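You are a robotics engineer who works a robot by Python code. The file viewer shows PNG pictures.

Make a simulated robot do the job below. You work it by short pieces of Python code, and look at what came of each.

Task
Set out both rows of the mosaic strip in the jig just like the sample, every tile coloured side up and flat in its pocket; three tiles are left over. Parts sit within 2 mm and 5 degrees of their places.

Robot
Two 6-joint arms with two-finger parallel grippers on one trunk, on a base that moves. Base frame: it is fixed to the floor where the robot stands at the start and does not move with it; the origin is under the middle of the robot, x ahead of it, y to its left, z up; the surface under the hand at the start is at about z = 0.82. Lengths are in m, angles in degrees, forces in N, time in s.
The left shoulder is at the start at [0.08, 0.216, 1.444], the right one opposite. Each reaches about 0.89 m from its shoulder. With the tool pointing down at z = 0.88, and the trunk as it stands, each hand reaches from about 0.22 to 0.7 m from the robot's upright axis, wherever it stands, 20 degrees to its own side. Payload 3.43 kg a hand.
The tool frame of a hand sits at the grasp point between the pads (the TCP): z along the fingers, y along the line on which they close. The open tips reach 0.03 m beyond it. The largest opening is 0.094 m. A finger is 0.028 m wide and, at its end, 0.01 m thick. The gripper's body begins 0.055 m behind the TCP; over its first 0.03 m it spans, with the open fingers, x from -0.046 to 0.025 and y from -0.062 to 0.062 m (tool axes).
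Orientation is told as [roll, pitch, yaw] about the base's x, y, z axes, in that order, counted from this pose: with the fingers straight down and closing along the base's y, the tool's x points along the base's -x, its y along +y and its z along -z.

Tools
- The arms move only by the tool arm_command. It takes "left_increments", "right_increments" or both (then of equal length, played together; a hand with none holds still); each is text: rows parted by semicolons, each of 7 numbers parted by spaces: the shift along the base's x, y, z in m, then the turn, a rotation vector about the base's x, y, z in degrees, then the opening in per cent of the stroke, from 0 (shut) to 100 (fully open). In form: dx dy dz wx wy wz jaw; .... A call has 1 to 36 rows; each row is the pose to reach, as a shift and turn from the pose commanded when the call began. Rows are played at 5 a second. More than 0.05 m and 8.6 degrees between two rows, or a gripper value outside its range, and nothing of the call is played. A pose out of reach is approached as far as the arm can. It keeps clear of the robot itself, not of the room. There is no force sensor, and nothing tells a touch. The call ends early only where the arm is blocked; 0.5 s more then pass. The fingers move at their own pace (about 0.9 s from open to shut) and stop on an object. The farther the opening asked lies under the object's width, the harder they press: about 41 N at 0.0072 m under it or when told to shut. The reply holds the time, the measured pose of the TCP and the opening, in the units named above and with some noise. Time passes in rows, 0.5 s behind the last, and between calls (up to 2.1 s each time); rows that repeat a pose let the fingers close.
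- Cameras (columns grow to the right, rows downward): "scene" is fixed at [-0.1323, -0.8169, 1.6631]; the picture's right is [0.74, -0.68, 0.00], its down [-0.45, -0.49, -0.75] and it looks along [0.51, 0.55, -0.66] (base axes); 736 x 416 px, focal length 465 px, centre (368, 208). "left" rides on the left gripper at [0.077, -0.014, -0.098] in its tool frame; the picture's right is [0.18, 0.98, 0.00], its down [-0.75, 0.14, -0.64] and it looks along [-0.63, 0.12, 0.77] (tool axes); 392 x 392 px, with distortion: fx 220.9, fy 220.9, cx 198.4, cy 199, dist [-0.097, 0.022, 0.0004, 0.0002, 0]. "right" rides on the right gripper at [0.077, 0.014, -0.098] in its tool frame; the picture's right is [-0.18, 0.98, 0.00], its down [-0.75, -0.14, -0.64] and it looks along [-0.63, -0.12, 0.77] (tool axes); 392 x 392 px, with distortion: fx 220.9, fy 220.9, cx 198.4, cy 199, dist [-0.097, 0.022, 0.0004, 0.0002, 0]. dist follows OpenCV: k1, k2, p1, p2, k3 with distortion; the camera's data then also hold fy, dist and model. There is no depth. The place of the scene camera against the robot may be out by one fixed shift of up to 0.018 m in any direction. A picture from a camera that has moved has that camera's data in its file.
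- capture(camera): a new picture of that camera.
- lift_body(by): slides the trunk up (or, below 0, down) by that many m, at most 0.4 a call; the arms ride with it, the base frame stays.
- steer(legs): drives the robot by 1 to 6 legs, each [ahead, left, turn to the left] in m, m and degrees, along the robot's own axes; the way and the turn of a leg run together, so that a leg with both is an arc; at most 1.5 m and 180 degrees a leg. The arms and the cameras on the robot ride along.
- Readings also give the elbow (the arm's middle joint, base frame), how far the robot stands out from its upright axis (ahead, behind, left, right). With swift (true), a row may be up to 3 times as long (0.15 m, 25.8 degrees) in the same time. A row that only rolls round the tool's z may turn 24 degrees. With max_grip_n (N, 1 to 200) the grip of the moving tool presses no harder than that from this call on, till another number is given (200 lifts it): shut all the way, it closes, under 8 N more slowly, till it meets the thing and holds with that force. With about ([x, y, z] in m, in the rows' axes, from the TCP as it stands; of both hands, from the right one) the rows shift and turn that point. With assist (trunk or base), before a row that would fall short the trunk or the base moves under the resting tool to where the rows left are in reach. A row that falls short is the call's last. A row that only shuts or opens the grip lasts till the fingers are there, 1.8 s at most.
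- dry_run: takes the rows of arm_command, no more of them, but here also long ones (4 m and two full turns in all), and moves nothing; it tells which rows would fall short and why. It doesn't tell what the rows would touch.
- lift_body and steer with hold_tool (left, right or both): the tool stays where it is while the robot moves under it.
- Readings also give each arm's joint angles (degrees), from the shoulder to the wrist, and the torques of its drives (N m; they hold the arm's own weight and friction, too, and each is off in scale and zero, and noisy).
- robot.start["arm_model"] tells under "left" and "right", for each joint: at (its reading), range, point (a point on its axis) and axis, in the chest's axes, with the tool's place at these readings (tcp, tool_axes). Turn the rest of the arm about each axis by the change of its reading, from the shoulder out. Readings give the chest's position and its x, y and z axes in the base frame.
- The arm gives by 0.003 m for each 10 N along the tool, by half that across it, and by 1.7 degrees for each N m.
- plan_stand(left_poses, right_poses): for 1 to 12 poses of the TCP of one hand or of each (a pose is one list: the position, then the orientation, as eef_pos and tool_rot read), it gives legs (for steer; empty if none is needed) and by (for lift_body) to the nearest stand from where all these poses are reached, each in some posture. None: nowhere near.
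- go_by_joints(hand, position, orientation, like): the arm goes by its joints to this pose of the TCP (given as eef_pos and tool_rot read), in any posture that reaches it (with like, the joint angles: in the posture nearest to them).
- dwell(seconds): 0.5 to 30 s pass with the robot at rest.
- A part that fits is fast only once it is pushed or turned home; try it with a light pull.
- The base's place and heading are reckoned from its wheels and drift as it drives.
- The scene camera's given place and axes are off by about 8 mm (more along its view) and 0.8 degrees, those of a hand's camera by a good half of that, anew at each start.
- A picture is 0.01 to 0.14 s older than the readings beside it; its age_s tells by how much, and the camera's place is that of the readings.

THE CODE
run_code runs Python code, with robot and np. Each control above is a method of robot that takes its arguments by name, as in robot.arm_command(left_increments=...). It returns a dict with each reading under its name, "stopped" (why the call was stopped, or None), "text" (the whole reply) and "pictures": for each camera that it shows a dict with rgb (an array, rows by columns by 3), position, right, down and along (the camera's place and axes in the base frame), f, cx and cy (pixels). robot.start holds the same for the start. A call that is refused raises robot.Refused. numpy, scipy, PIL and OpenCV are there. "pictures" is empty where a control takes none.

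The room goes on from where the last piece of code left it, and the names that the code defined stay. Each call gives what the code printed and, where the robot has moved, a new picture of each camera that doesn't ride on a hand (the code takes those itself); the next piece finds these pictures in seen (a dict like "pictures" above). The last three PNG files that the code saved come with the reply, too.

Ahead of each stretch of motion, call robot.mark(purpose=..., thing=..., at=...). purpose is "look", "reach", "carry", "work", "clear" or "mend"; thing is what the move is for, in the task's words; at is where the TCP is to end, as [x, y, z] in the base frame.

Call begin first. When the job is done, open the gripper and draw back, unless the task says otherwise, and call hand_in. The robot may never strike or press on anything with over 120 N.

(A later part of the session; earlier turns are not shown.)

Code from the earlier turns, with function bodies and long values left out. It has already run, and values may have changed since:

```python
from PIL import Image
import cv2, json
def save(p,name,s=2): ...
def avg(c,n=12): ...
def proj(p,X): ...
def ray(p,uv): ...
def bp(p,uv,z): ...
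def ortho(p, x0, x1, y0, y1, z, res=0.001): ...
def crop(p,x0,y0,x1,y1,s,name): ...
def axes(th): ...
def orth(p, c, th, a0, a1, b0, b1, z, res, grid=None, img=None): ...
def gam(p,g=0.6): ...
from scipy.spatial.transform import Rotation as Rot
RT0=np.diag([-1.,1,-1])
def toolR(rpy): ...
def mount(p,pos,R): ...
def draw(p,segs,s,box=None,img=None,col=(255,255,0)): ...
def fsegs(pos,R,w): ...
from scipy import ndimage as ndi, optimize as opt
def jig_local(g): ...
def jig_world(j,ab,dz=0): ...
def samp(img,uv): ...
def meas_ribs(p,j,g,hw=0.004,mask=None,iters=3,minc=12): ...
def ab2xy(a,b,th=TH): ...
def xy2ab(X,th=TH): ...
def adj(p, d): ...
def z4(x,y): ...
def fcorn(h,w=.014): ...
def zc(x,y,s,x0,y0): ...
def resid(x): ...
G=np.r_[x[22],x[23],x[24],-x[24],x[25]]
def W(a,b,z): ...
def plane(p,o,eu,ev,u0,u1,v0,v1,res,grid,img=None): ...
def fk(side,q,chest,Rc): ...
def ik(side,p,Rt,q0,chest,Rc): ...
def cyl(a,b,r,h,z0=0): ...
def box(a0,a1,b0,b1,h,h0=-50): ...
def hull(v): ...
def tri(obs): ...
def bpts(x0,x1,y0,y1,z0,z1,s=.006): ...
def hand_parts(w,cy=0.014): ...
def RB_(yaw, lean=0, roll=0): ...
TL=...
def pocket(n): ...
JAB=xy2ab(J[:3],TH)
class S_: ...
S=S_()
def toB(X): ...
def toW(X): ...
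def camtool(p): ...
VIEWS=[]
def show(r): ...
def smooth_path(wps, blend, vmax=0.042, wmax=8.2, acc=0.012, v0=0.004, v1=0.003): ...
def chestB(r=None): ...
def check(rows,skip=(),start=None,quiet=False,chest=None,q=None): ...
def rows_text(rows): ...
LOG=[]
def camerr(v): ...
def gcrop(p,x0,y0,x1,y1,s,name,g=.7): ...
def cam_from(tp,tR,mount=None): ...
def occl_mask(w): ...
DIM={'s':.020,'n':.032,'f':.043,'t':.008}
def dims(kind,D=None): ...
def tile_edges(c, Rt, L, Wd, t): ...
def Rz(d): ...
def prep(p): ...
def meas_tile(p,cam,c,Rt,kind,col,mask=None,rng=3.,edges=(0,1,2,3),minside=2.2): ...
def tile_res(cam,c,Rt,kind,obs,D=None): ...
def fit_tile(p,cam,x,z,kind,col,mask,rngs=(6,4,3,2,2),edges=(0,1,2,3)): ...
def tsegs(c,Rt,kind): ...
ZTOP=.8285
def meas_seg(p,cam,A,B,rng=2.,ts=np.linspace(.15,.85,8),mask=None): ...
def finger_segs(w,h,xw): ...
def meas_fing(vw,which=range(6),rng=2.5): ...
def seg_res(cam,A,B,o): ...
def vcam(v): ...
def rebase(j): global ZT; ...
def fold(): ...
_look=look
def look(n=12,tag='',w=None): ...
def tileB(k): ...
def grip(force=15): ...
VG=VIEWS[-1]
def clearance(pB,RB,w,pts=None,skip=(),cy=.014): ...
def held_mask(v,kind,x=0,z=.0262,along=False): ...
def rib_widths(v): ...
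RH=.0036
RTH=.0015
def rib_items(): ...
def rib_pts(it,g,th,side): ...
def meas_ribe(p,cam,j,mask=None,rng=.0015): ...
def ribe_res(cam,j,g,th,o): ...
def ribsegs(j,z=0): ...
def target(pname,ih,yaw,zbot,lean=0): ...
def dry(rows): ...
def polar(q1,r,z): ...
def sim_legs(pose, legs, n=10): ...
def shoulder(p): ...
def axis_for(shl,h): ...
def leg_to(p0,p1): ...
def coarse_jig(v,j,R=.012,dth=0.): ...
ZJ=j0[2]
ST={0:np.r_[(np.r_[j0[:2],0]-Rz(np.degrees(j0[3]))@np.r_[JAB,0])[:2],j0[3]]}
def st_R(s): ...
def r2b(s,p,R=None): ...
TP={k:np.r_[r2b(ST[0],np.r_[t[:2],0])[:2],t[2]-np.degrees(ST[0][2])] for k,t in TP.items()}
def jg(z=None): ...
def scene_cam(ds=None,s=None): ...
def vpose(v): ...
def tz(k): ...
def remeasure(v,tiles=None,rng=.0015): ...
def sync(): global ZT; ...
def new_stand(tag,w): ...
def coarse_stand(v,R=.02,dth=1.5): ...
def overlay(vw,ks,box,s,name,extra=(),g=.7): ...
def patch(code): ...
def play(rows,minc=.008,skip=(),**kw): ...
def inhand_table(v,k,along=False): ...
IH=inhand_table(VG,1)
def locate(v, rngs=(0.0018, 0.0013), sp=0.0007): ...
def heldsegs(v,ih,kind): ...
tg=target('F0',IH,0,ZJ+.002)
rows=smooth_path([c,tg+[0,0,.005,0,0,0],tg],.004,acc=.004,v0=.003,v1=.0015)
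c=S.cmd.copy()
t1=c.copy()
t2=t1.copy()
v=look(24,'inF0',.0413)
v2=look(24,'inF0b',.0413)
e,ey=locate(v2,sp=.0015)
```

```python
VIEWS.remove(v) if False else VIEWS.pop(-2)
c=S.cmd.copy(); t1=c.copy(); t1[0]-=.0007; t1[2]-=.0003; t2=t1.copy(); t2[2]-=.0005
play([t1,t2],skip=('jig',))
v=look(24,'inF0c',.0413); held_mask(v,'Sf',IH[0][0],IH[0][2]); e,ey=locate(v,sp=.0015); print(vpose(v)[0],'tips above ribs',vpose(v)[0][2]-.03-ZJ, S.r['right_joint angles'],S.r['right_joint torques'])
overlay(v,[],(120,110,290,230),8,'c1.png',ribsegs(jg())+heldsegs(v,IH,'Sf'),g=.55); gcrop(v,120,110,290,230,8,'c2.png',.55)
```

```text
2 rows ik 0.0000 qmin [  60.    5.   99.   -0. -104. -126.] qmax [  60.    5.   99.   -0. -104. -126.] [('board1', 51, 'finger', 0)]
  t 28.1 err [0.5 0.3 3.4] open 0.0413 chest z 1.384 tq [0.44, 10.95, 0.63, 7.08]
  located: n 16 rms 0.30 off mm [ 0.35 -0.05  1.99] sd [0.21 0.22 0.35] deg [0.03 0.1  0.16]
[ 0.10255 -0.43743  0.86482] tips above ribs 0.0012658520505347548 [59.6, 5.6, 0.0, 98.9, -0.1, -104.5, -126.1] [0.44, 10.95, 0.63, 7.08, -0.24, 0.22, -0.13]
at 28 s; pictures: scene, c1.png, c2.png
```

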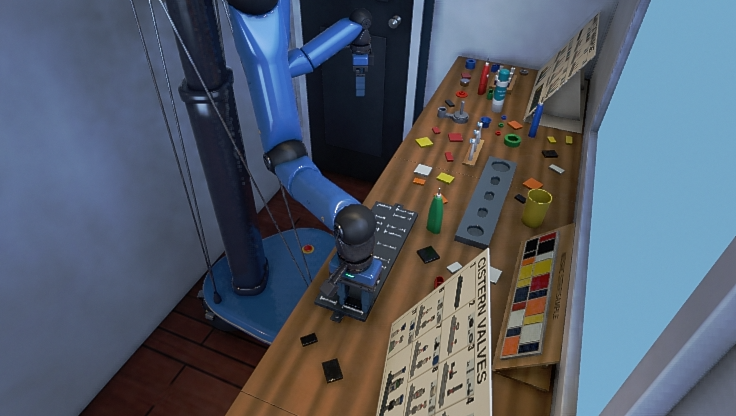

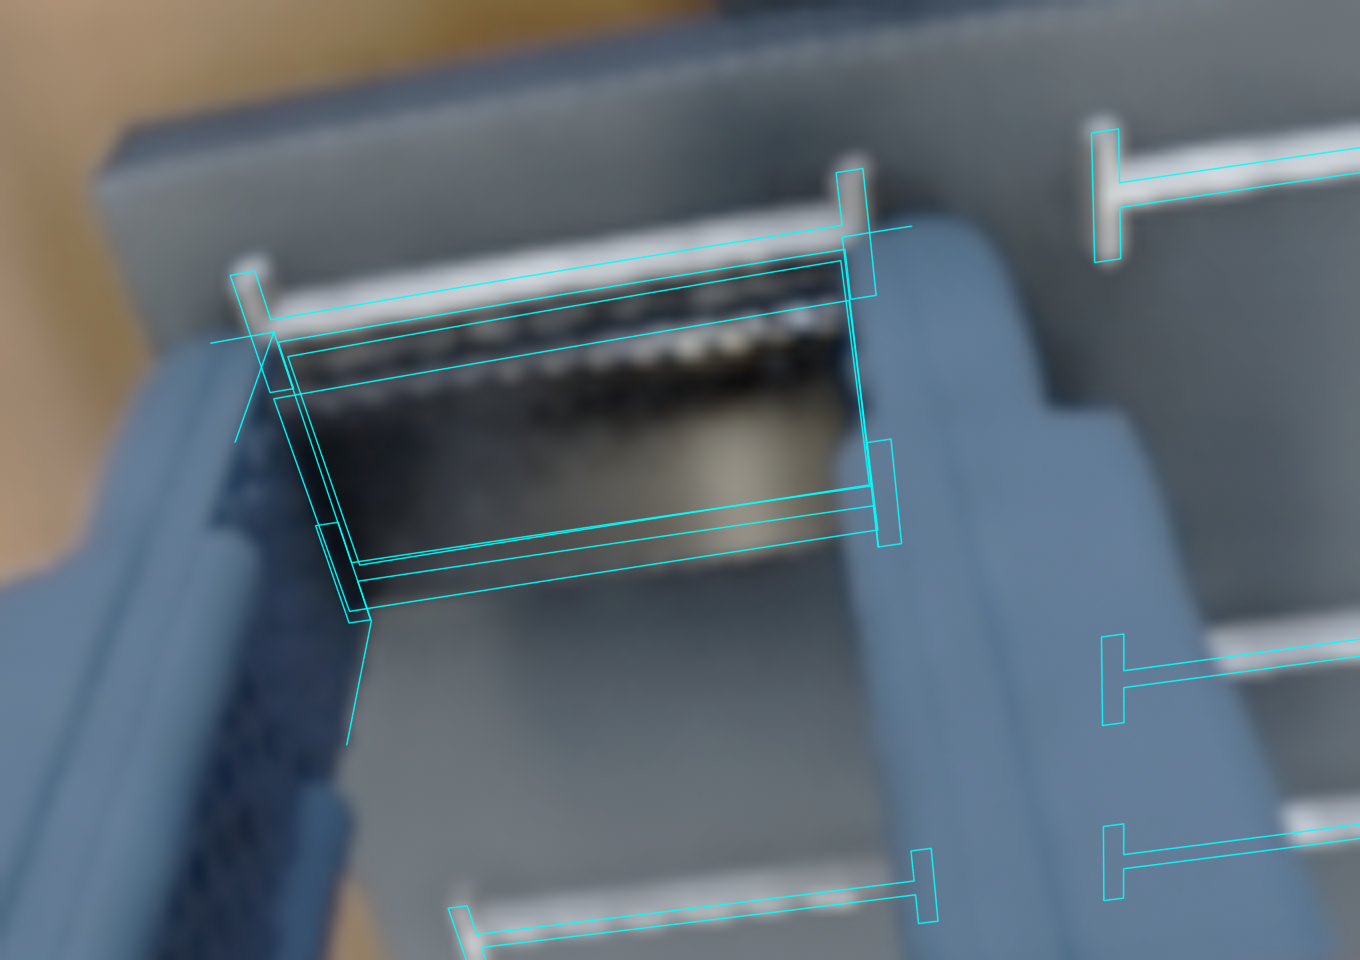

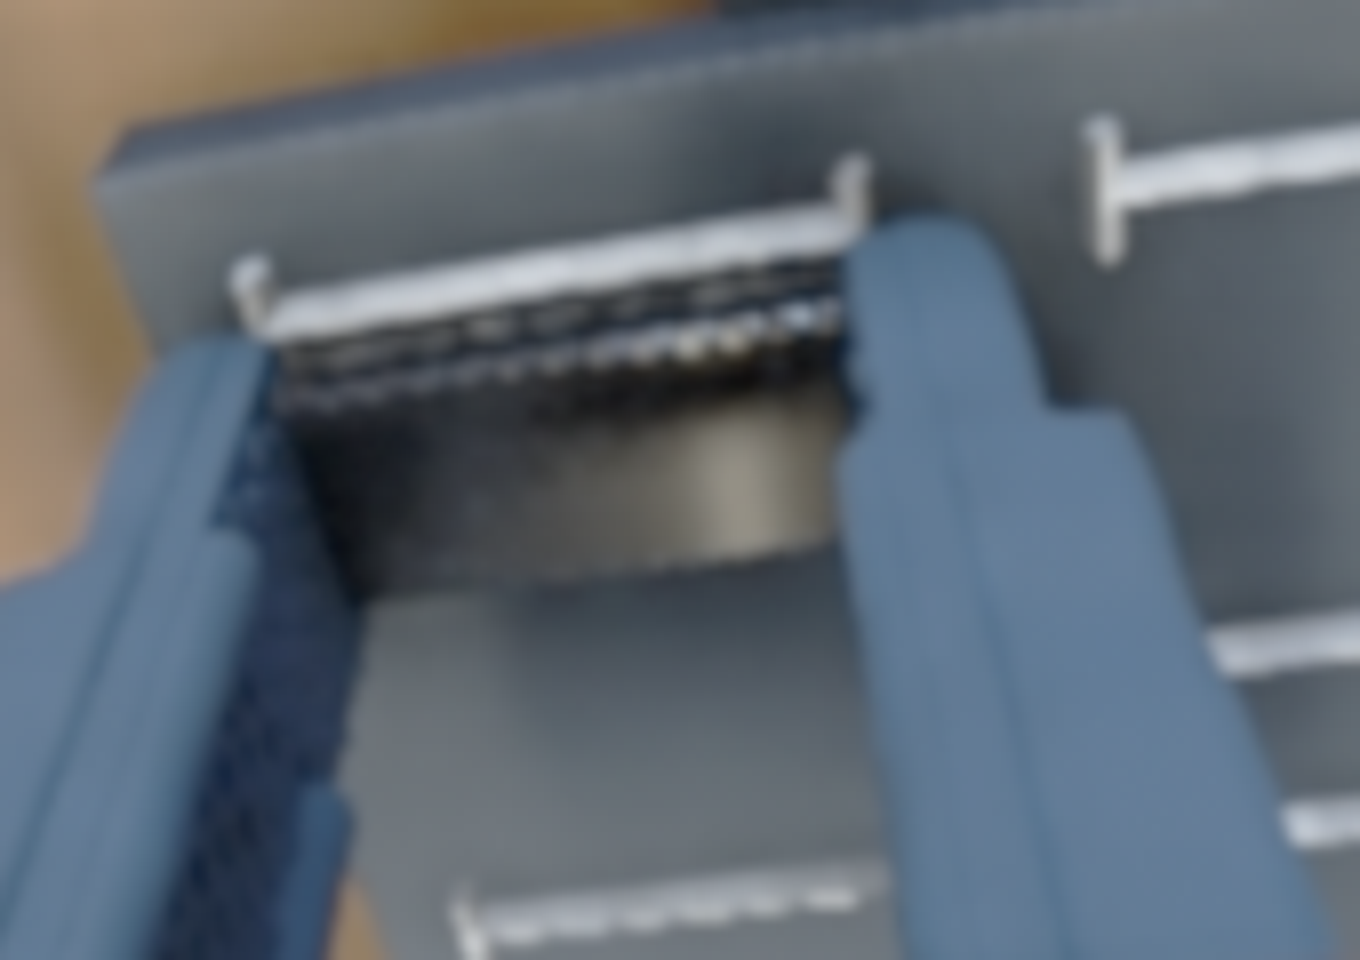

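```python
robot.mark(purpose='mend',thing='long black tile into far row pocket 1',at=list(toW([.102,-.4375,.863])))
c=S.cmd.copy(); t1=c.copy(); t1[2]=.8655; t2=t1.copy(); t2[0]=.1018; t2[2]=.8658
play([t1,t2,t2],skip=('jig',))
v=look(24,'inF0d',.0413); held_mask(v,'Sf',IH[0][0],IH[0][2]); e,ey=locate(v,sp=.0015); print(vpose(v)[0],'tips above ribs',vpose(v)[0][2]-.03-ZJ, S.r['right_joint angles'],S.r['right_joint torques'])
gcrop(v,120,110,290,230,8,'c2.png',.55)
```

```text
3 rows ik 0.0000 qmin [  60.    6.   99.   -0. -104. -126.] qmax [  60.    6.   99.   -0. -104. -126.] [('board1', 51, 'finger', 0)]
  t 28.8 err [-0.4 -0.4  0.7] open 0.0413 chest z 1.3829 tq [-0.67, 10.7, 0.47, 7.65]
  located: n 16 rms 0.28 off mm [-0.39 -0.68  0.02] sd [0.21 0.23 0.35] deg [0.05 0.17 0.09]
[ 0.10141 -0.43807  0.86582] tips above ribs 0.002264961747823646 [59.6, 5.6, 0.0, 99.1, -0.2, -104.7, -126.1] [-0.67, 10.7, 0.47, 7.65, -0.08, -0.04, 0.0]
at 29 s; pictures: scene, c2.png
```

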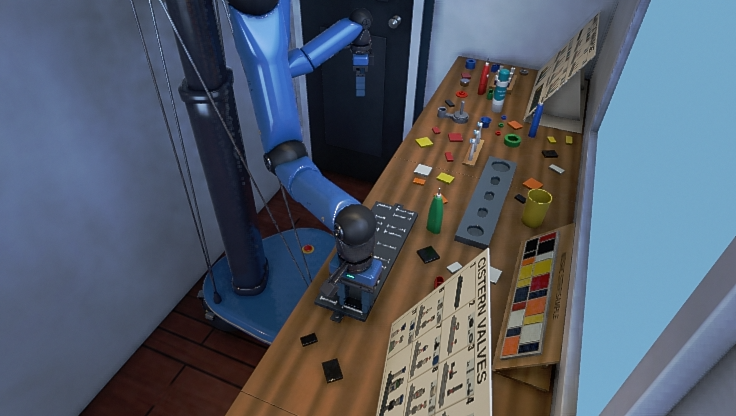

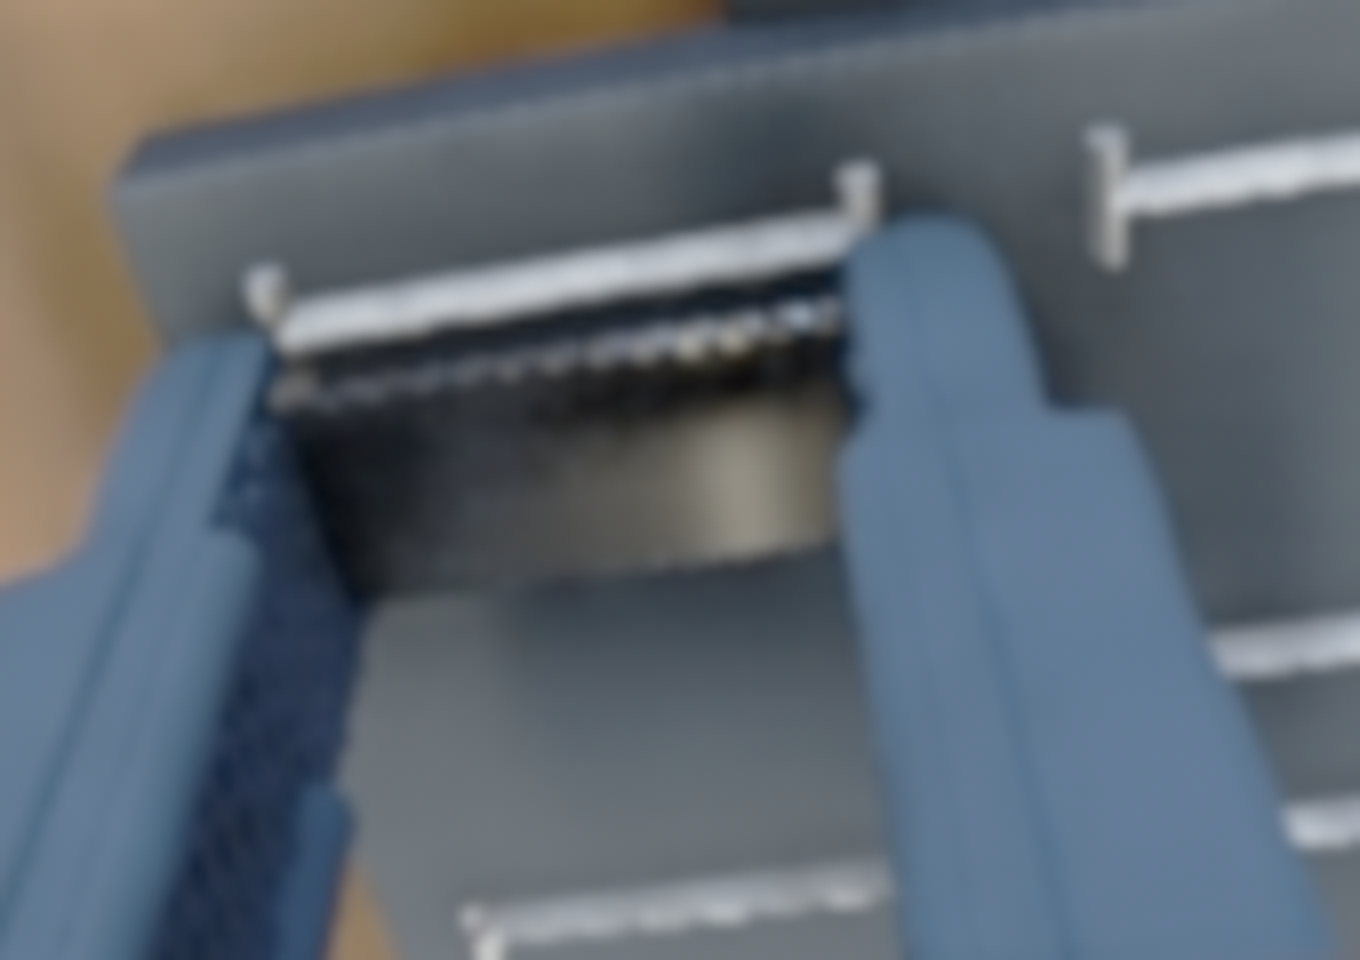

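```python
c=S.cmd.copy(); t1=c.copy(); t1[:2]+=np.array([.1019,-.43755])-vpose(v)[0][:2]; t2=t1.copy(); t2[2]=.8646; t3=t1.copy(); t3[2]=.8634
play([t1,t2,t3,t3],skip=('jig',))
v=look(24,'inF0e',.0413); held_mask(v,'Sf',IH[0][0],IH[0][2]); e,ey=locate(v,sp=.0015); print(vpose(v)[0],'tips above ribs',vpose(v)[0][2]-.03-ZJ, S.r['right_joint angles'],S.r['right_joint torques'])
gcrop(v,120,110,290,230,8,'c2.png',.55)
```

```text
4 rows ik 0.0000 qmin [  60.    5.   99.   -0. -105. -126.] qmax [  60.    6.   99.   -0. -104. -126.] [('board1', 51, 'finger', 0)]
  t 29.7 err [-0.3 -1.6  2.2] open 0.0413 chest z 1.3827 tq [-0.1, 10.56, 0.11, 7.19]
  located: n 16 rms 0.17 off mm [-0.01  0.03  1.43] sd [0.21 0.22 0.34] deg [-0.03  0.15  0.09]
[ 0.10229 -0.43684  0.86483] tips above ribs 0.0012703999885095296 [59.7, 5.4, 0.0, 99.1, -0.2, -104.5, -126.1] [-0.1, 10.56, 0.11, 7.19, -0.01, 0.0, -0.13]
at 30 s; pictures: scene, c2.png
```

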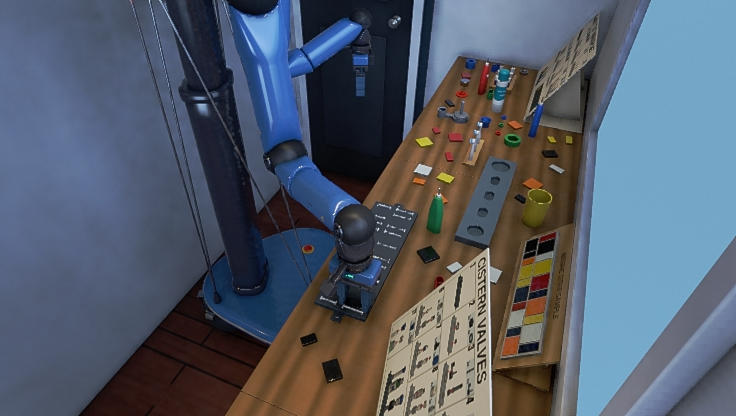

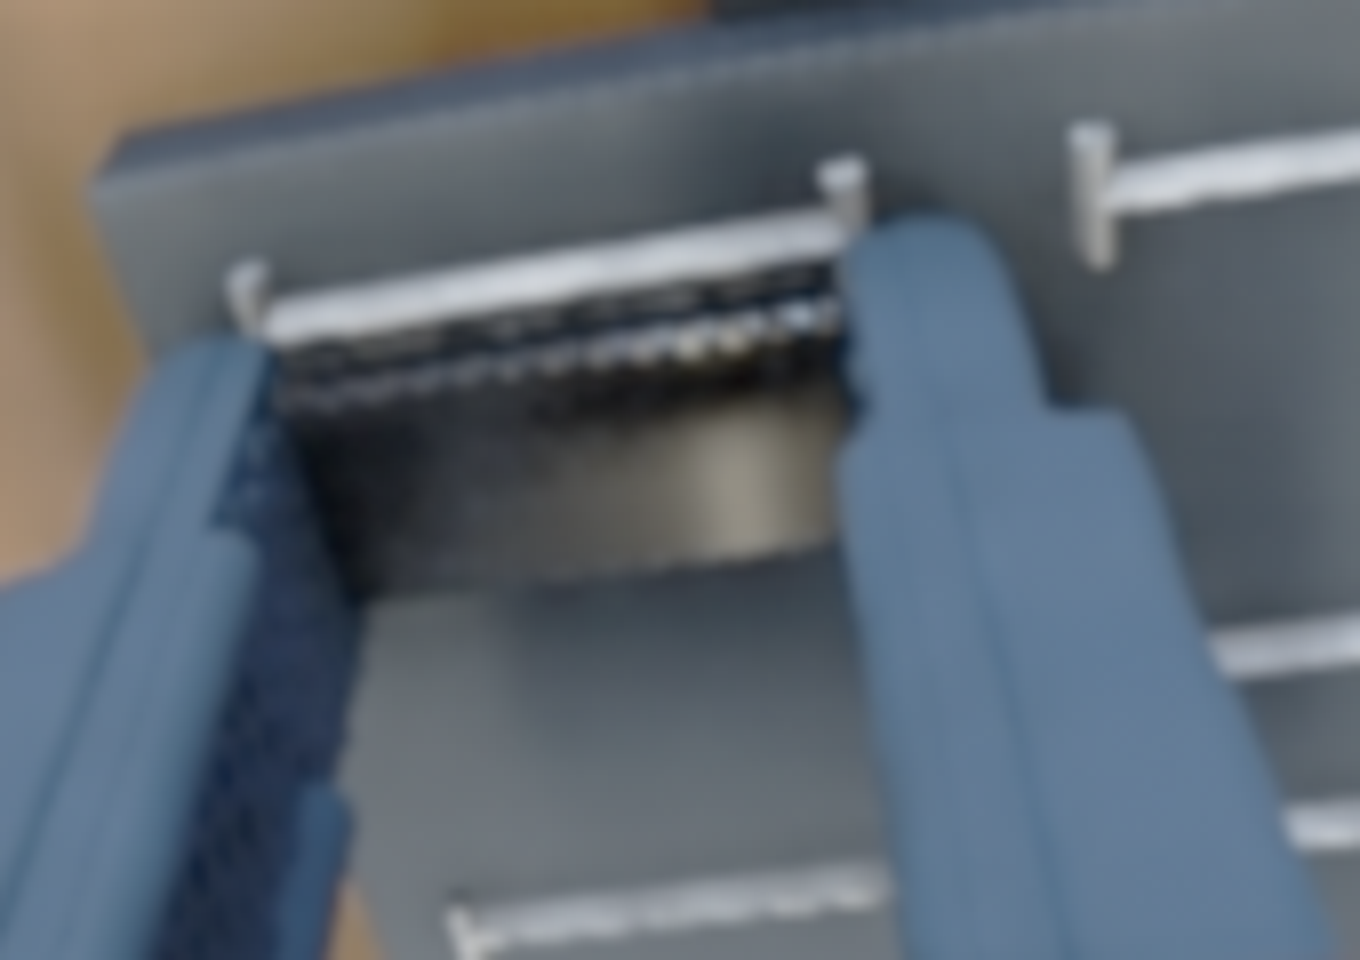

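```python
t1=np.array([.10200,-.43755,.8652,0,0,0]); t2=t1.copy(); t2[2]=.8646; t3=t1.copy(); t3[2]=.8634
play([t1,t2,t3],skip=('jig',))
v=look(24,'inF0f',.0413); held_mask(v,'Sf',IH[0][0],IH[0][2]); e,ey=locate(v,sp=.0015); print(vpose(v)[0],'tips above ribs',vpose(v)[0][2]-.03-ZJ, S.r['right_joint angles'],S.r['right_joint torques'])
gcrop(v,120,110,290,230,8,'c2.png',.55)
```

```text
3 rows ik 0.0000 qmin [  60.    6.   99.   -0. -105. -126.] qmax [  60.    6.   99.   -0. -104. -126.] [('board1', 51, 'finger', 0)]
  t 30.5 err [ 0.5 -0.3  1.3] open 0.0412 chest z 1.3827 tq [0.18, 10.03, 0.37, 6.28]
  located: n 16 rms 0.25 off mm [-0.5  -0.68  1.4 ] sd [0.21 0.23 0.35] deg [0.09 0.15 0.12]
[ 0.1015  -0.43823  0.8648 ] tips above ribs 0.0012408606362485086 [59.7, 5.7, 0.0, 98.9, -0.2, -104.5, -126.1] [0.18, 10.03, 0.37, 6.28, 0.09, 0.32, -0.1]
at 31 s; pictures: scene, c2.png
```

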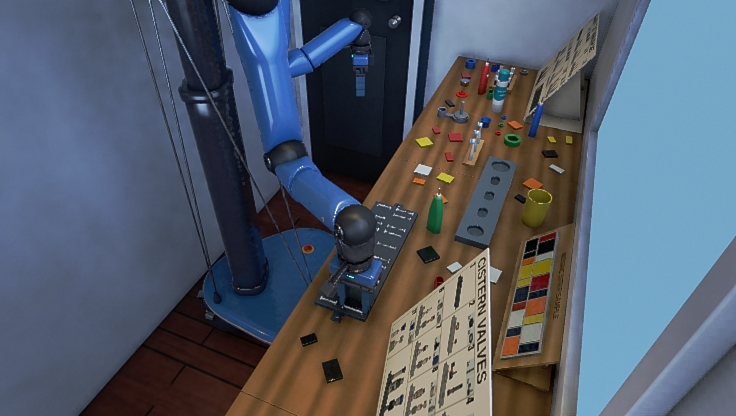

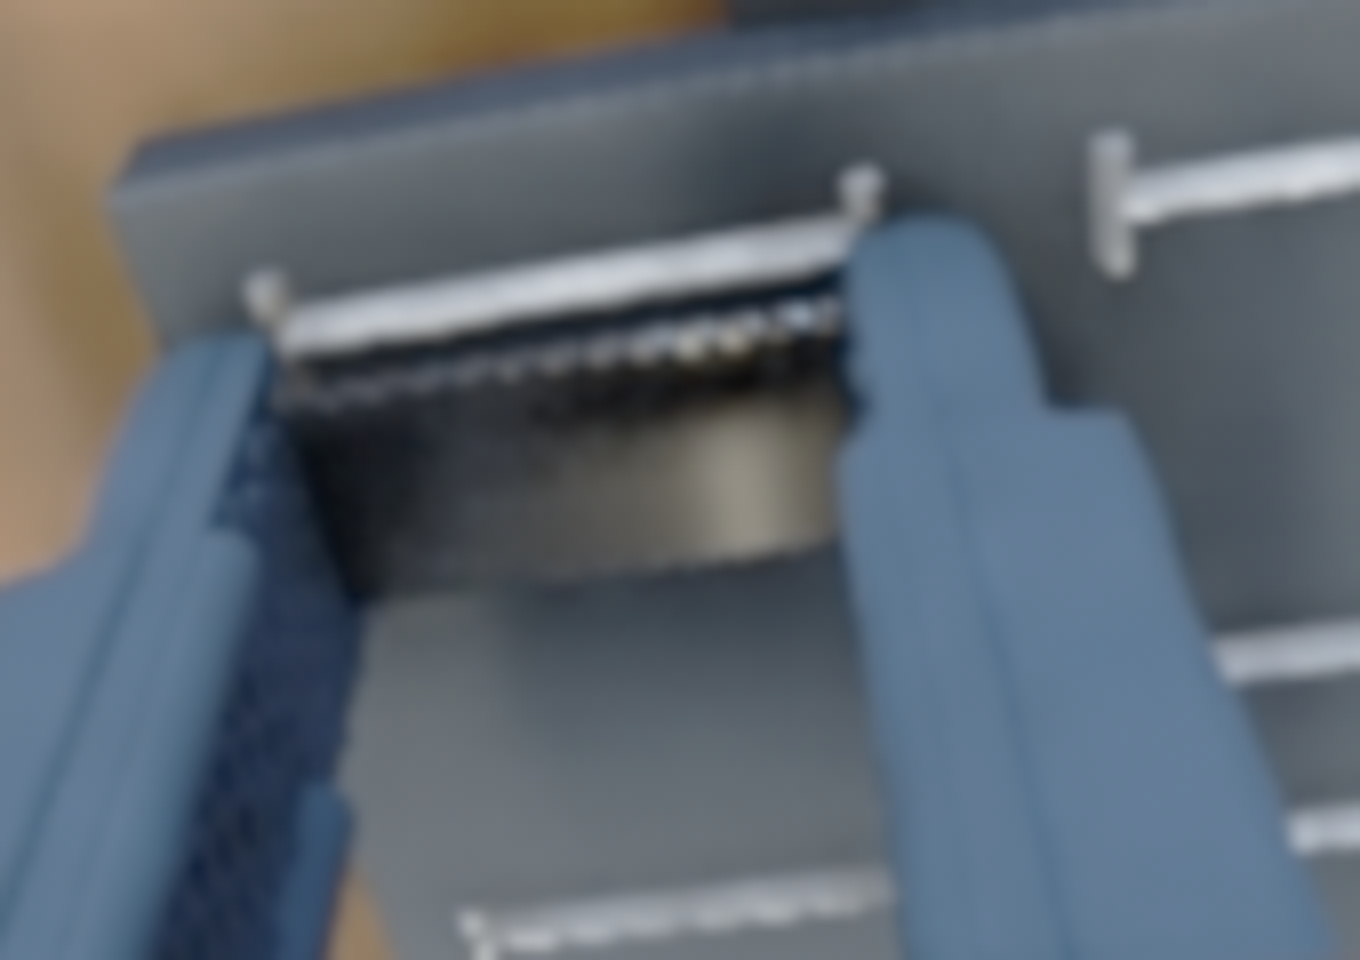

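```python
c=S.cmd.copy()
play([c+[.00015,.0002,0,0,0,0],c+[.0003,.0004,0,0,0,0],c+[.0003,.0004,0,0,0,0]],skip=('jig',))
v=look(24,'inF0g',.0413); held_mask(v,'Sf',IH[0][0],IH[0][2]); e,ey=locate(v,sp=.0015); print(vpose(v)[0],'tips above ribs',vpose(v)[0][2]-.03-ZJ, S.r['right_joint angles'],S.r['right_joint torques'])
gcrop(v,120,110,290,230,8,'c2.png',.55)
```

```text
3 rows ik 0.0000 qmin [  60.    5.   99.   -0. -104. -126.] qmax [  60.    6.   99.   -0. -104. -126.] [('board1', 51, 'finger', 0)]
  t 31.2 err [ 0.3 -0.7  1.3] open 0.0413 chest z 1.3826 tq [-0.62, 9.39, 0.67, 6.84]
  located: n 15 rms 0.26 off mm [-0.72 -1.03  1.39] sd [0.21 0.23 0.36] deg [0.06 0.2  0.09]
[ 0.10158 -0.43818  0.86479] tips above ribs 0.0012363867324191036 [59.6, 5.6, 0.0, 99.0, -0.2, -104.4, -126.0] [-0.62, 9.39, 0.67, 6.84, 0.01, -0.14, -0.06]
at 31 s; pictures: scene, c2.png
```

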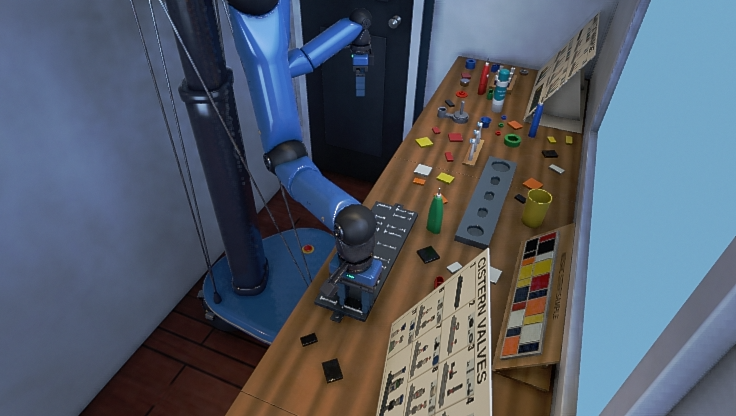

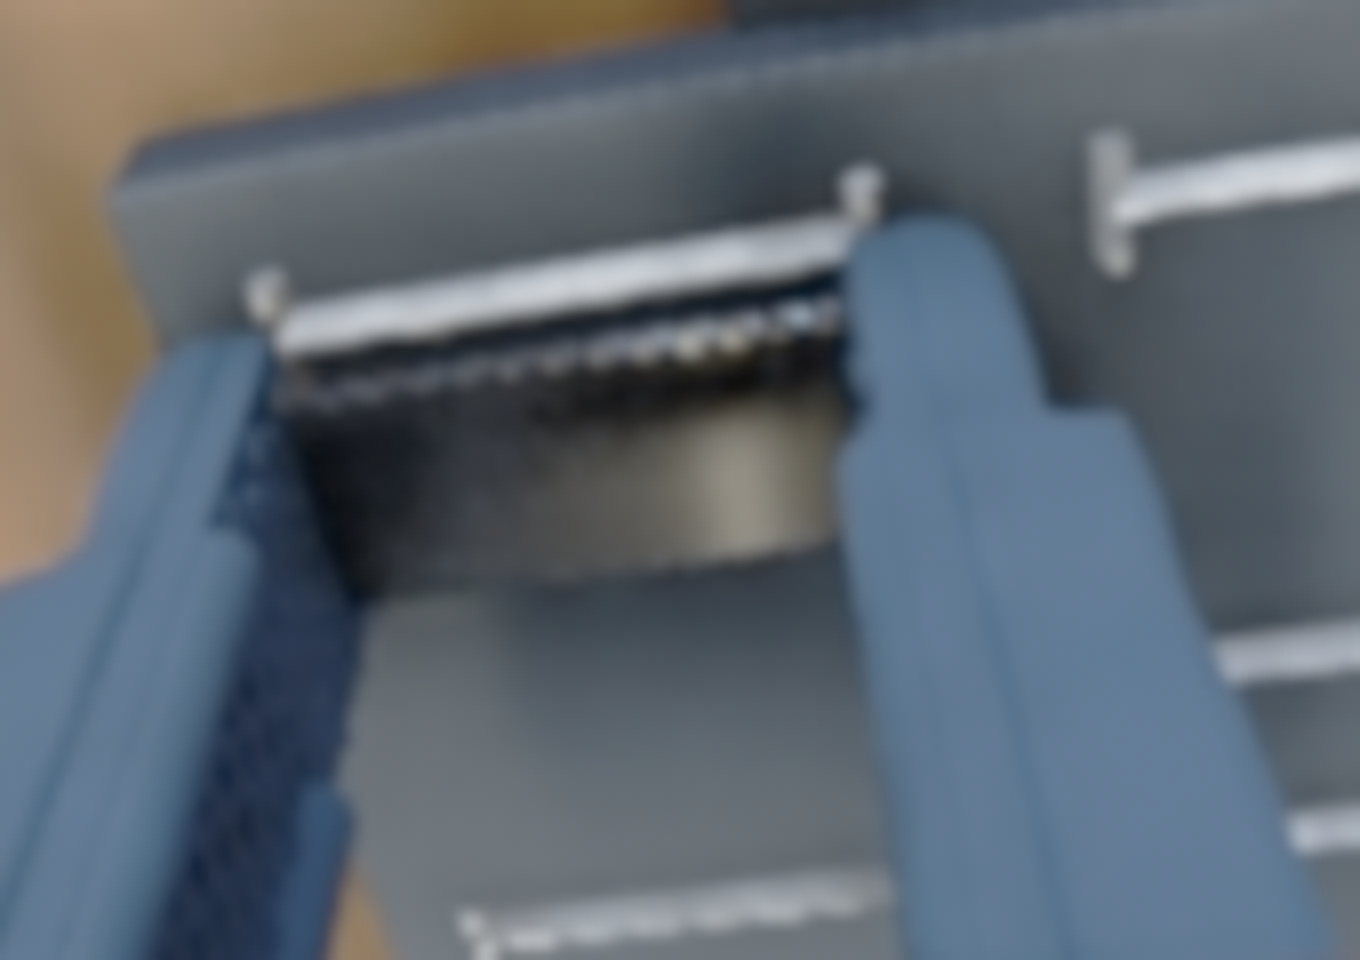

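```python
t1=np.array([.10204,-.43755,.8656,0,0,0])
play([t1,t1],skip=('jig',))
def chk(tag):
    v=look(16,tag,.0413); held_mask(v,'Sf',IH[0][0],IH[0][2]); e,ey=locate(v,sp=.0015); print('  rel centre',((vpose(v)[0]-[.10204,-.43755,.8648])*1e3).round(2), S.r['right_joint angles'],v['age_s']); return v
v=chk('f1')
S.r=robot.dwell(seconds=0.5); print(S.r['clock']); v=chk('f2')
```

```text
2 rows ik 0.0000 qmin [  60.    6.   99.   -0. -105. -126.] qmax [  60.    6.   99.   -0. -105. -126.] [('board1', 51, 'finger', 0)]
  t 31.8 err [0.9 0.4 1.7] open 0.0413 chest z 1.3838 tq [-0.46, 11.06, -0.07, 7.97]
  located: n 16 rms 0.24 off mm [ 0.43 -0.59 -0.01] sd [0.21 0.22 0.34] deg [0.19 0.21 0.02]
  rel centre [ 0.43 -0.59  0.79] [59.5, 5.5, 0.0, 99.2, -0.2, -104.7, -125.9] 0.039
32.3
  located: n 16 rms 0.26 off mm [ 0.39 -0.47  0.13] sd [0.21 0.23 0.34] deg [0.19 0.21 0.03]
  rel centre [ 0.39 -0.47  0.93] [59.5, 5.5, 0.0, 99.2, -0.2, -104.7, -126.0] 0.047
at 32 s; pictures: scene
```

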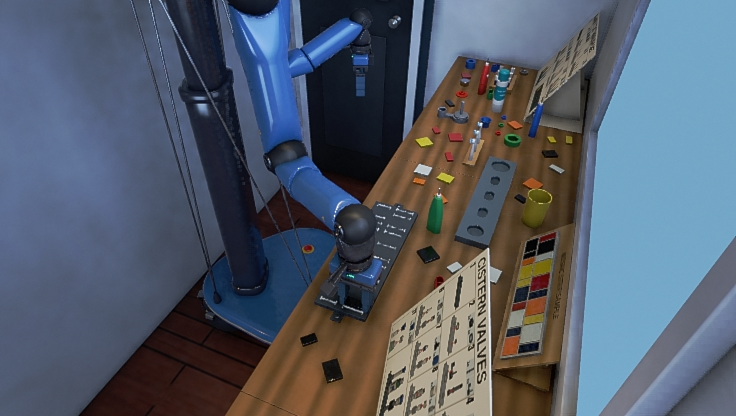

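```python
S.cmd=np.r_[S.cmd[:6],0.]
def RW(w): return RB_(w[3],w[4],w[6])
def smooth_path(wps,blend,vmax=.042,wmax=8.2,acc=.012,v0=.004,v1=.003):
    wps=np.array([np.r_[w,np.zeros(7-len(w))] for w in wps],float); n=len(wps)
    def ln(d): return np.maximum(np.linalg.norm(d[...,:3],axis=-1),np.linalg.norm(d[...,[3,4,6]],axis=-1)/wmax*vmax)
    pts=[wps[0]]
    for i in range(1,n-1):
        d0=wps[i-1]-wps[i]; d1=wps[i+1]-wps[i]; b=blend[i-1] if isinstance(blend,list) else blend
        b0,b1=(b if isinstance(b,tuple) else (b,b))
        f0=min(b0/max(ln(d0),1e-9),1 if i==1 else .5); f1=min(b1/max(ln(d1),1e-9),1 if i==n-2 else .5)
        A=wps[i]+f0*d0; B=wps[i]+f1*d1
        pts+=list(np.linspace(pts[-1],A,20)[1:])
        t=np.linspace(0,1,20)[1:,None]; pts+=list((1-t)**2*A+2*t*(1-t)*wps[i]+t*t*B)
    pts+=list(np.linspace(pts[-1],wps[-1],40)[1:]); pts=np.array(pts)
    s=np.r_[0,np.cumsum(ln(np.diff(pts,axis=0))+1e-9)]; Ls=s[-1]
    sg=np.linspace(0,Ls,600); vv=np.minimum(vmax,np.minimum(np.sqrt(v0**2+2*acc*sg),np.sqrt(v1**2+2*acc*(Ls-sg))))
    T=np.r_[0,np.cumsum(np.diff(sg)/(0.5*(vv[1:]+vv[:-1])))]; N=max(1,int(np.ceil(T[-1])))
    si=np.interp(np.arange(1,N+1)*T[-1]/N,T,sg)
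    return np.stack([np.interp(si,s,pts[:,k]) for k in range(7)],1)
def check(rows,skip=(),start=None,quiet=False,chest=None,q=None):
    ch,Rc=chest or chestB(); q=np.array(S.r['right_joint angles'] if q is None else q,float); worst={}; emax=0; Q=[]
    prev=S.cmd if start is None else start
    for i,w in enumerate(rows):
        for u in (0.5*(prev+w),w):
            R=RW(u); q,e,pts=ik('right',u[:3],R,q,ch,Rc); emax=max(emax,e); Q.append(q)
            for c,n,k in clearance(u[:3],R,max(u[5],20)/1e3,pts,skip)[:4]:
                if n not in worst or c<worst[n][0]: worst[n]=(c,k,i)
        prev=w
    Q=np.array(Q); ws=sorted(worst.items(),key=lambda t:t[1][0])[:3]
    if not quiet: print(len(rows),'rows ik %.4f'%emax,'q',Q.min(0).round()[[0,1,3,5,6]],Q.max(0).round()[[0,1,3,5,6]],[(n,round(c[0]*1e3),c[1],c[2]) for n,c in ws])
    return emax,ws[0][1][0],q
def rows_text(rows):
    R0_=S.BM@RW(S.cmd); out=[]
    for w in rows:
        w=np.r_[w,np.zeros(7-len(w))]
        d=S.BM@(w[:3]-S.cmd[:3]); rv=np.degrees(Rot.from_matrix(S.BM@RW(w)@R0_.T).as_rotvec())
        out.append('%.5f %.5f %.5f %.3f %.3f %.3f %.2f'%(*d,*rv,np.clip(w[5]/94*100,0,100)))
    return '; '.join(out)
def look(n=12,tag='',w=None):
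    v=_look(n,tag); v['cp']=toW(S.cmd[:3]); v['cR']=S.BM@RW(S.cmd); v['w']=S.r['right_opening'] if w is None else w; v['tiles']={}; v['mask']=occl_mask(v['w']); return v
def locate(v,rngs=(.0018,.0013),sp=.0008):
    for rg in rngs:
        remeasure(v,None,rg)
        def f(d):
            p=v['cp']+d[:3]; R=Rot.from_rotvec(d[3:]).as_matrix()@v['cR']; cam=cam_from(*r2b(ST[v['stand']],p,R))
            r=[d[:3]/sp,d[3:]/np.radians(.25),Rot.from_matrix(R@v['tR'].T).as_rotvec()/np.radians(.1)]
            if len(v['ribe']): r.append(ribe_res(cam,jg(),G,RTH,v['ribe'])/.5)
            for k,obs in v['tiles'].items():
                if len(obs): r.append(tile_res(cam,np.r_[TP[k][:2],tz(k)],Rz(TP[k][2]),TL[k][1],obs)/1.2)
            return np.concatenate(r)
        s=opt.least_squares(f,v.get('d',np.zeros(6)),x_scale=1e-3,loss='cauchy',f_scale=2.); v['d']=s.x
    sd=np.sqrt(np.diag(np.linalg.inv(s.jac.T@s.jac))); p,R=vpose(v); e=p-S.cmd[:3]; ey=np.degrees(Rot.from_matrix(R@RW(S.cmd).T).as_rotvec())
    print('  located: n',len(v['ribe']),'rms %.2f'%np.sqrt(np.mean(s.fun[9:]**2)) if len(s.fun)>9 else '','off mm',(e*1e3).round(2),'sd',(sd[:3]*1e3).round(2),'deg',ey.round(2))
    return e,ey
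def to_row(p,R,near,jaw=0):
    y,l,r=Rot.from_matrix(R@RT0).as_euler('ZYX',degrees=True); y=near+(y-near+180)%360-180
    return np.r_[p,y,-l,jaw,-r]
def ins_pose(pn,kind,ih,Rflat,sgn,d,depth,f,h,yaw):
    L,Wd=dims(kind); sa,sb=sgn
    T=Rot.from_rotvec([-sb*f*h/L,sa*f*h/Wd,0]).as_matrix()
    corner=np.r_[JAB+pocket(pn)+[sa*(Wd/2+d),sb*(L/2+d)],ZJ-depth]
    top=corner-T@[sa*Wd/2,sb*L/2,-DIM['t']]; R=T@Rflat
    return to_row(top-R@ih[0],R,yaw)
P_=lambda d,dep,f,h=1.4: ins_pose('F0','Sf',IH,RB_(0),(-1,-1),d/1e3,dep/1e3,f,h/1e3,0)
rows=[P_(-.4,-1,.5),P_(-.9,-.7,1),P_(-.9,.6,1),P_(0,.6,1),P_(.8,.6,1),P_(.8,.7,.6),P_(.7,.8,.25),P_(.4,1.1,0),P_(.2,1.3,0)]
print(np.array(rows).round(4))
play(rows,skip=('jig',))
v=chk('tilt'); print(S.r['right_joint torques']); gcrop(v,120,110,290,230,8,'c2.png',.55)
```

```text
[[ 0.1013 -0.4377  0.8663 -0.017   2.047   0.     -0.9521]
 [ 0.1007 -0.4377  0.8667 -0.0681  4.0934  0.     -1.9067]
 [ 0.1007 -0.4377  0.8654 -0.0681  4.0934  0.     -1.9067]
 [ 0.0998 -0.4386  0.8654 -0.0681  4.0934  0.     -1.9067]
 [ 0.099  -0.4394  0.8654 -0.0681  4.0934  0.     -1.9067]
 [ 0.0999 -0.439   0.8647 -0.0245  2.4563  0.     -1.1428]
 [ 0.1008 -0.4385  0.8642 -0.0043  1.0235  0.     -0.4759]
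 [ 0.1016 -0.4379  0.8635  0.     -0.      0.     -0.    ]
 [ 0.1018 -0.4377  0.8633  0.     -0.      0.     -0.    ]]
9 rows ik 0.0001 q [  60.    6.   95. -108. -127.] [  61.    8.   98. -104. -126.] [('board1', 50, 'finger', 4)]
  t 34.2 err [-2.5  0.7  2.1] open 0.0412 chest z 1.3839 tq [0.17, 9.42, 0.46, 5.93]
  located: n 16 rms 0.27 off mm [-1.03  0.11  1.75] sd [0.21 0.23 0.34] deg [-0.23  0.3   0.19]
  rel centre [-1.23 -0.09  0.23] [59.9, 5.5, 0.0, 99.1, 0.0, -104.2, -126.3] 0.03
[0.17, 9.42, 0.46, 5.93, -0.12, -0.31, -0.04]
at 34 s; pictures: scene, c2.png
```

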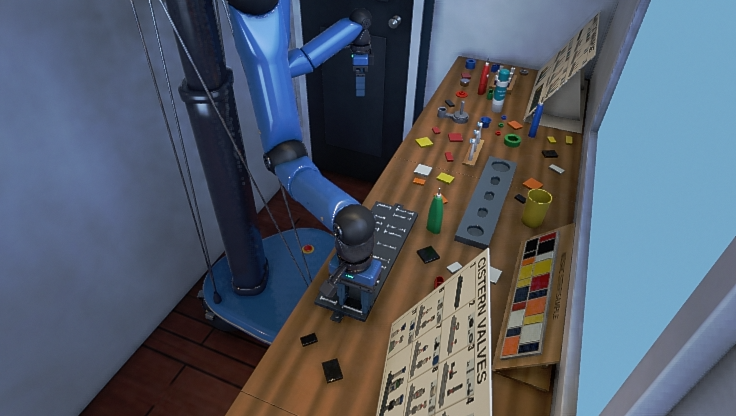

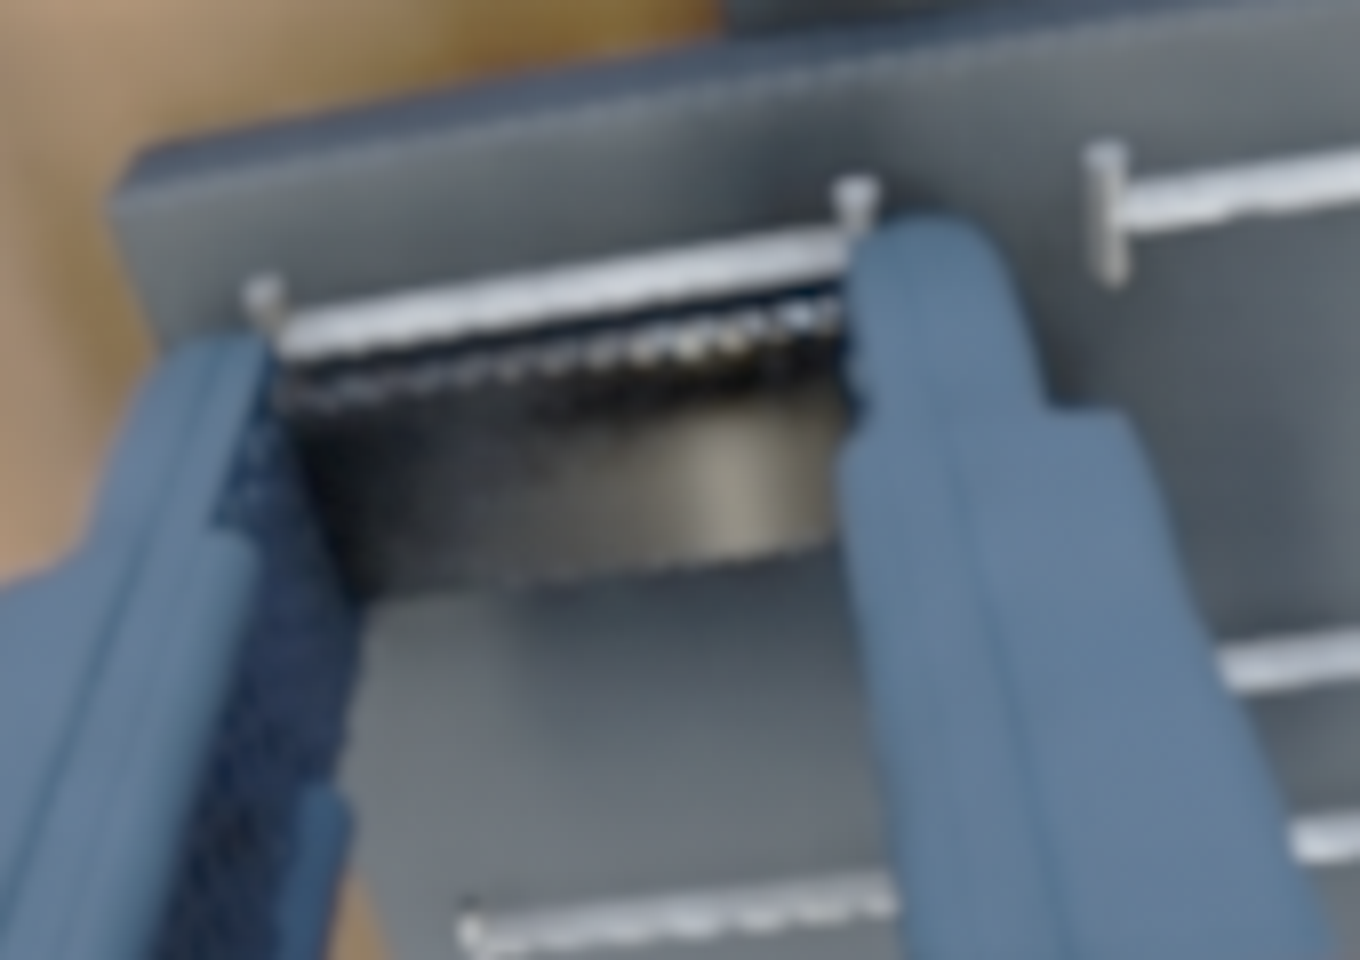

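```python
import matplotlib; matplotlib.use('Agg'); import matplotlib.pyplot as plt
c0=cam_from(np.zeros(3),np.eye(3)); fig,ax=plt.subplots(2,1,figsize=(14,12))
xs=np.linspace(-.016,.024,401); zb=IH[0][2]+DIM['t']
for vw in [VG]+[w for w in VIEWS if w['tag'] in('stand1','lowF0','inF0b','inF0e','inF0f','f2','tilt')]:
    prep(vw); X,Y=np.meshgrid(xs,np.linspace(-.012,.012,40)); uv=proj(c0,np.stack([X,Y,np.full_like(X,zb)],-1))
    pf=samp(vw['sp'][1],uv).mean(0); p,R=vpose(vw); cam=vcam(vw)
    def xin(Pw):
        u=proj(cam,Pw); d=ray(c0,u); return (c0['position']+d*(zb-c0['position'][2])/d[2])[0]*1e3
    b=JAB[1]+pocket('F0')[1]
    e_=[xin(np.array([JAB[0]+RTH/2,b,ZJ])),xin(np.array([JAB[0]-RTH/2,b,ZJ-RH]))] if vw is not VG else [0,0]
    l=ax[0].plot(xs*1e3,pf,label=vw['tag']+' %.2f %.2f'%tuple(e_))[0]; ax[1].plot(xs*1e3,pf,color=l.get_color()); ax[1].axvline(e_[0],color=l.get_color(),ls=':')
ax[1].set_xlim(4,19); ax[0].legend(); ax[1].axvline((IH[0][0]+DIM['s']/2)*1e3,color='k'); ax[1].grid(); plt.savefig('c1.png',dpi=90); plt.close()
overlay(v,[],(120,110,290,230),8,'c2.png',ribsegs(jg())+heldsegs(v,IH,'Sf'),g=.55)
```

```text
Traceback (most recent call last):
  File "code44", line 2, in <module>
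    import matplotlib; matplotlib.use('Agg'); import matplotlib.pyplot as plt
    ^^^^^^^^^^^^^^^^^
ModuleNotFoundError: No module named 'matplotlib'
at 34 s; pictures: none, as the robot has not moved
```

```python
c0=cam_from(np.zeros(3),np.eye(3)); xs=np.linspace(.003,.019,401); zb=IH[0][2]+DIM['t']; im=np.full((900,1500,3),255,np.uint8)
cols=[(0,0,0),(200,0,0),(0,150,0),(0,0,220),(220,120,0),(150,0,150),(0,160,160),(120,120,120)]
for i,vw in enumerate([VG]+[w for w in VIEWS if w['tag'] in('stand1','lowF0','inF0b','inF0e','inF0f','f2','tilt')]):
    prep(vw); X,Y=np.meshgrid(xs,np.linspace(-.012,.012,40)); uv=proj(c0,np.stack([X,Y,np.full_like(X,zb)],-1))
    pf=samp(vw['sp'][1],uv).mean(0); cam=vcam(vw)
    def xin(Pw):
        u=proj(cam,Pw); d=ray(c0,u); return (c0['position']+d*(zb-c0['position'][2])/d[2])[0]*1e3
    b=JAB[1]+pocket('F0')[1]; e_=[xin(np.array([JAB[0]+RTH/2,b,ZJ])),xin(np.array([JAB[0]-RTH/2,b,ZJ-RH]))] if vw is not VG else [0,0]
    g=np.gradient(pf); print(vw['tag'],'model',np.round(e_,2),'seen rise %.2f fall %.2f'%(xs[150:][g[150:].argmax()]*1e3,xs[150:][g[150:].argmin()]*1e3))
    cv2.polylines(im,[np.stack([(xs-.003)*9e4,880-pf*4],1).astype(np.int32)],False,cols[i],2); cv2.putText(im,vw['tag'],(20,30+25*i),0,.7,cols[i],2)
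for x in range(3,20): cv2.line(im,((x-3)*90,860),((x-3)*90,900),(0,0,0),1); cv2.putText(im,str(x),((x-3)*90+3,895),0,.5,(0,0,0))
print('tile edge model',(IH[0][0]+DIM['s']/2)*1e3)
Image.fromarray(im).save('c1.png')
overlay(v,[],(120,110,290,230),8,'c2.png',ribsegs(jg())+heldsegs(v,IH,'Sf'),g=.55)
```

```text
grip1 model [0 0] seen rise 10.88 fall 9.00
stand1 model [23.17 26.  ] seen rise 14.28 fall 9.00
lowF0 model [11.53 15.  ] seen rise 11.72 fall 15.04
inF0b model [12.44 15.92] seen rise 12.56 fall 15.88
inF0e model [11.95 15.45] seen rise 12.12 fall 15.40
inF0f model [11.15 14.67] seen rise 11.24 fall 14.64
f2 model [12.5  15.95] seen rise 12.72 fall 16.04
tilt model [10.51 14.03] seen rise 10.76 fall 14.04
tile edge model 11.16575234214035
at 34 s; pictures: c1.png, c2.png
```

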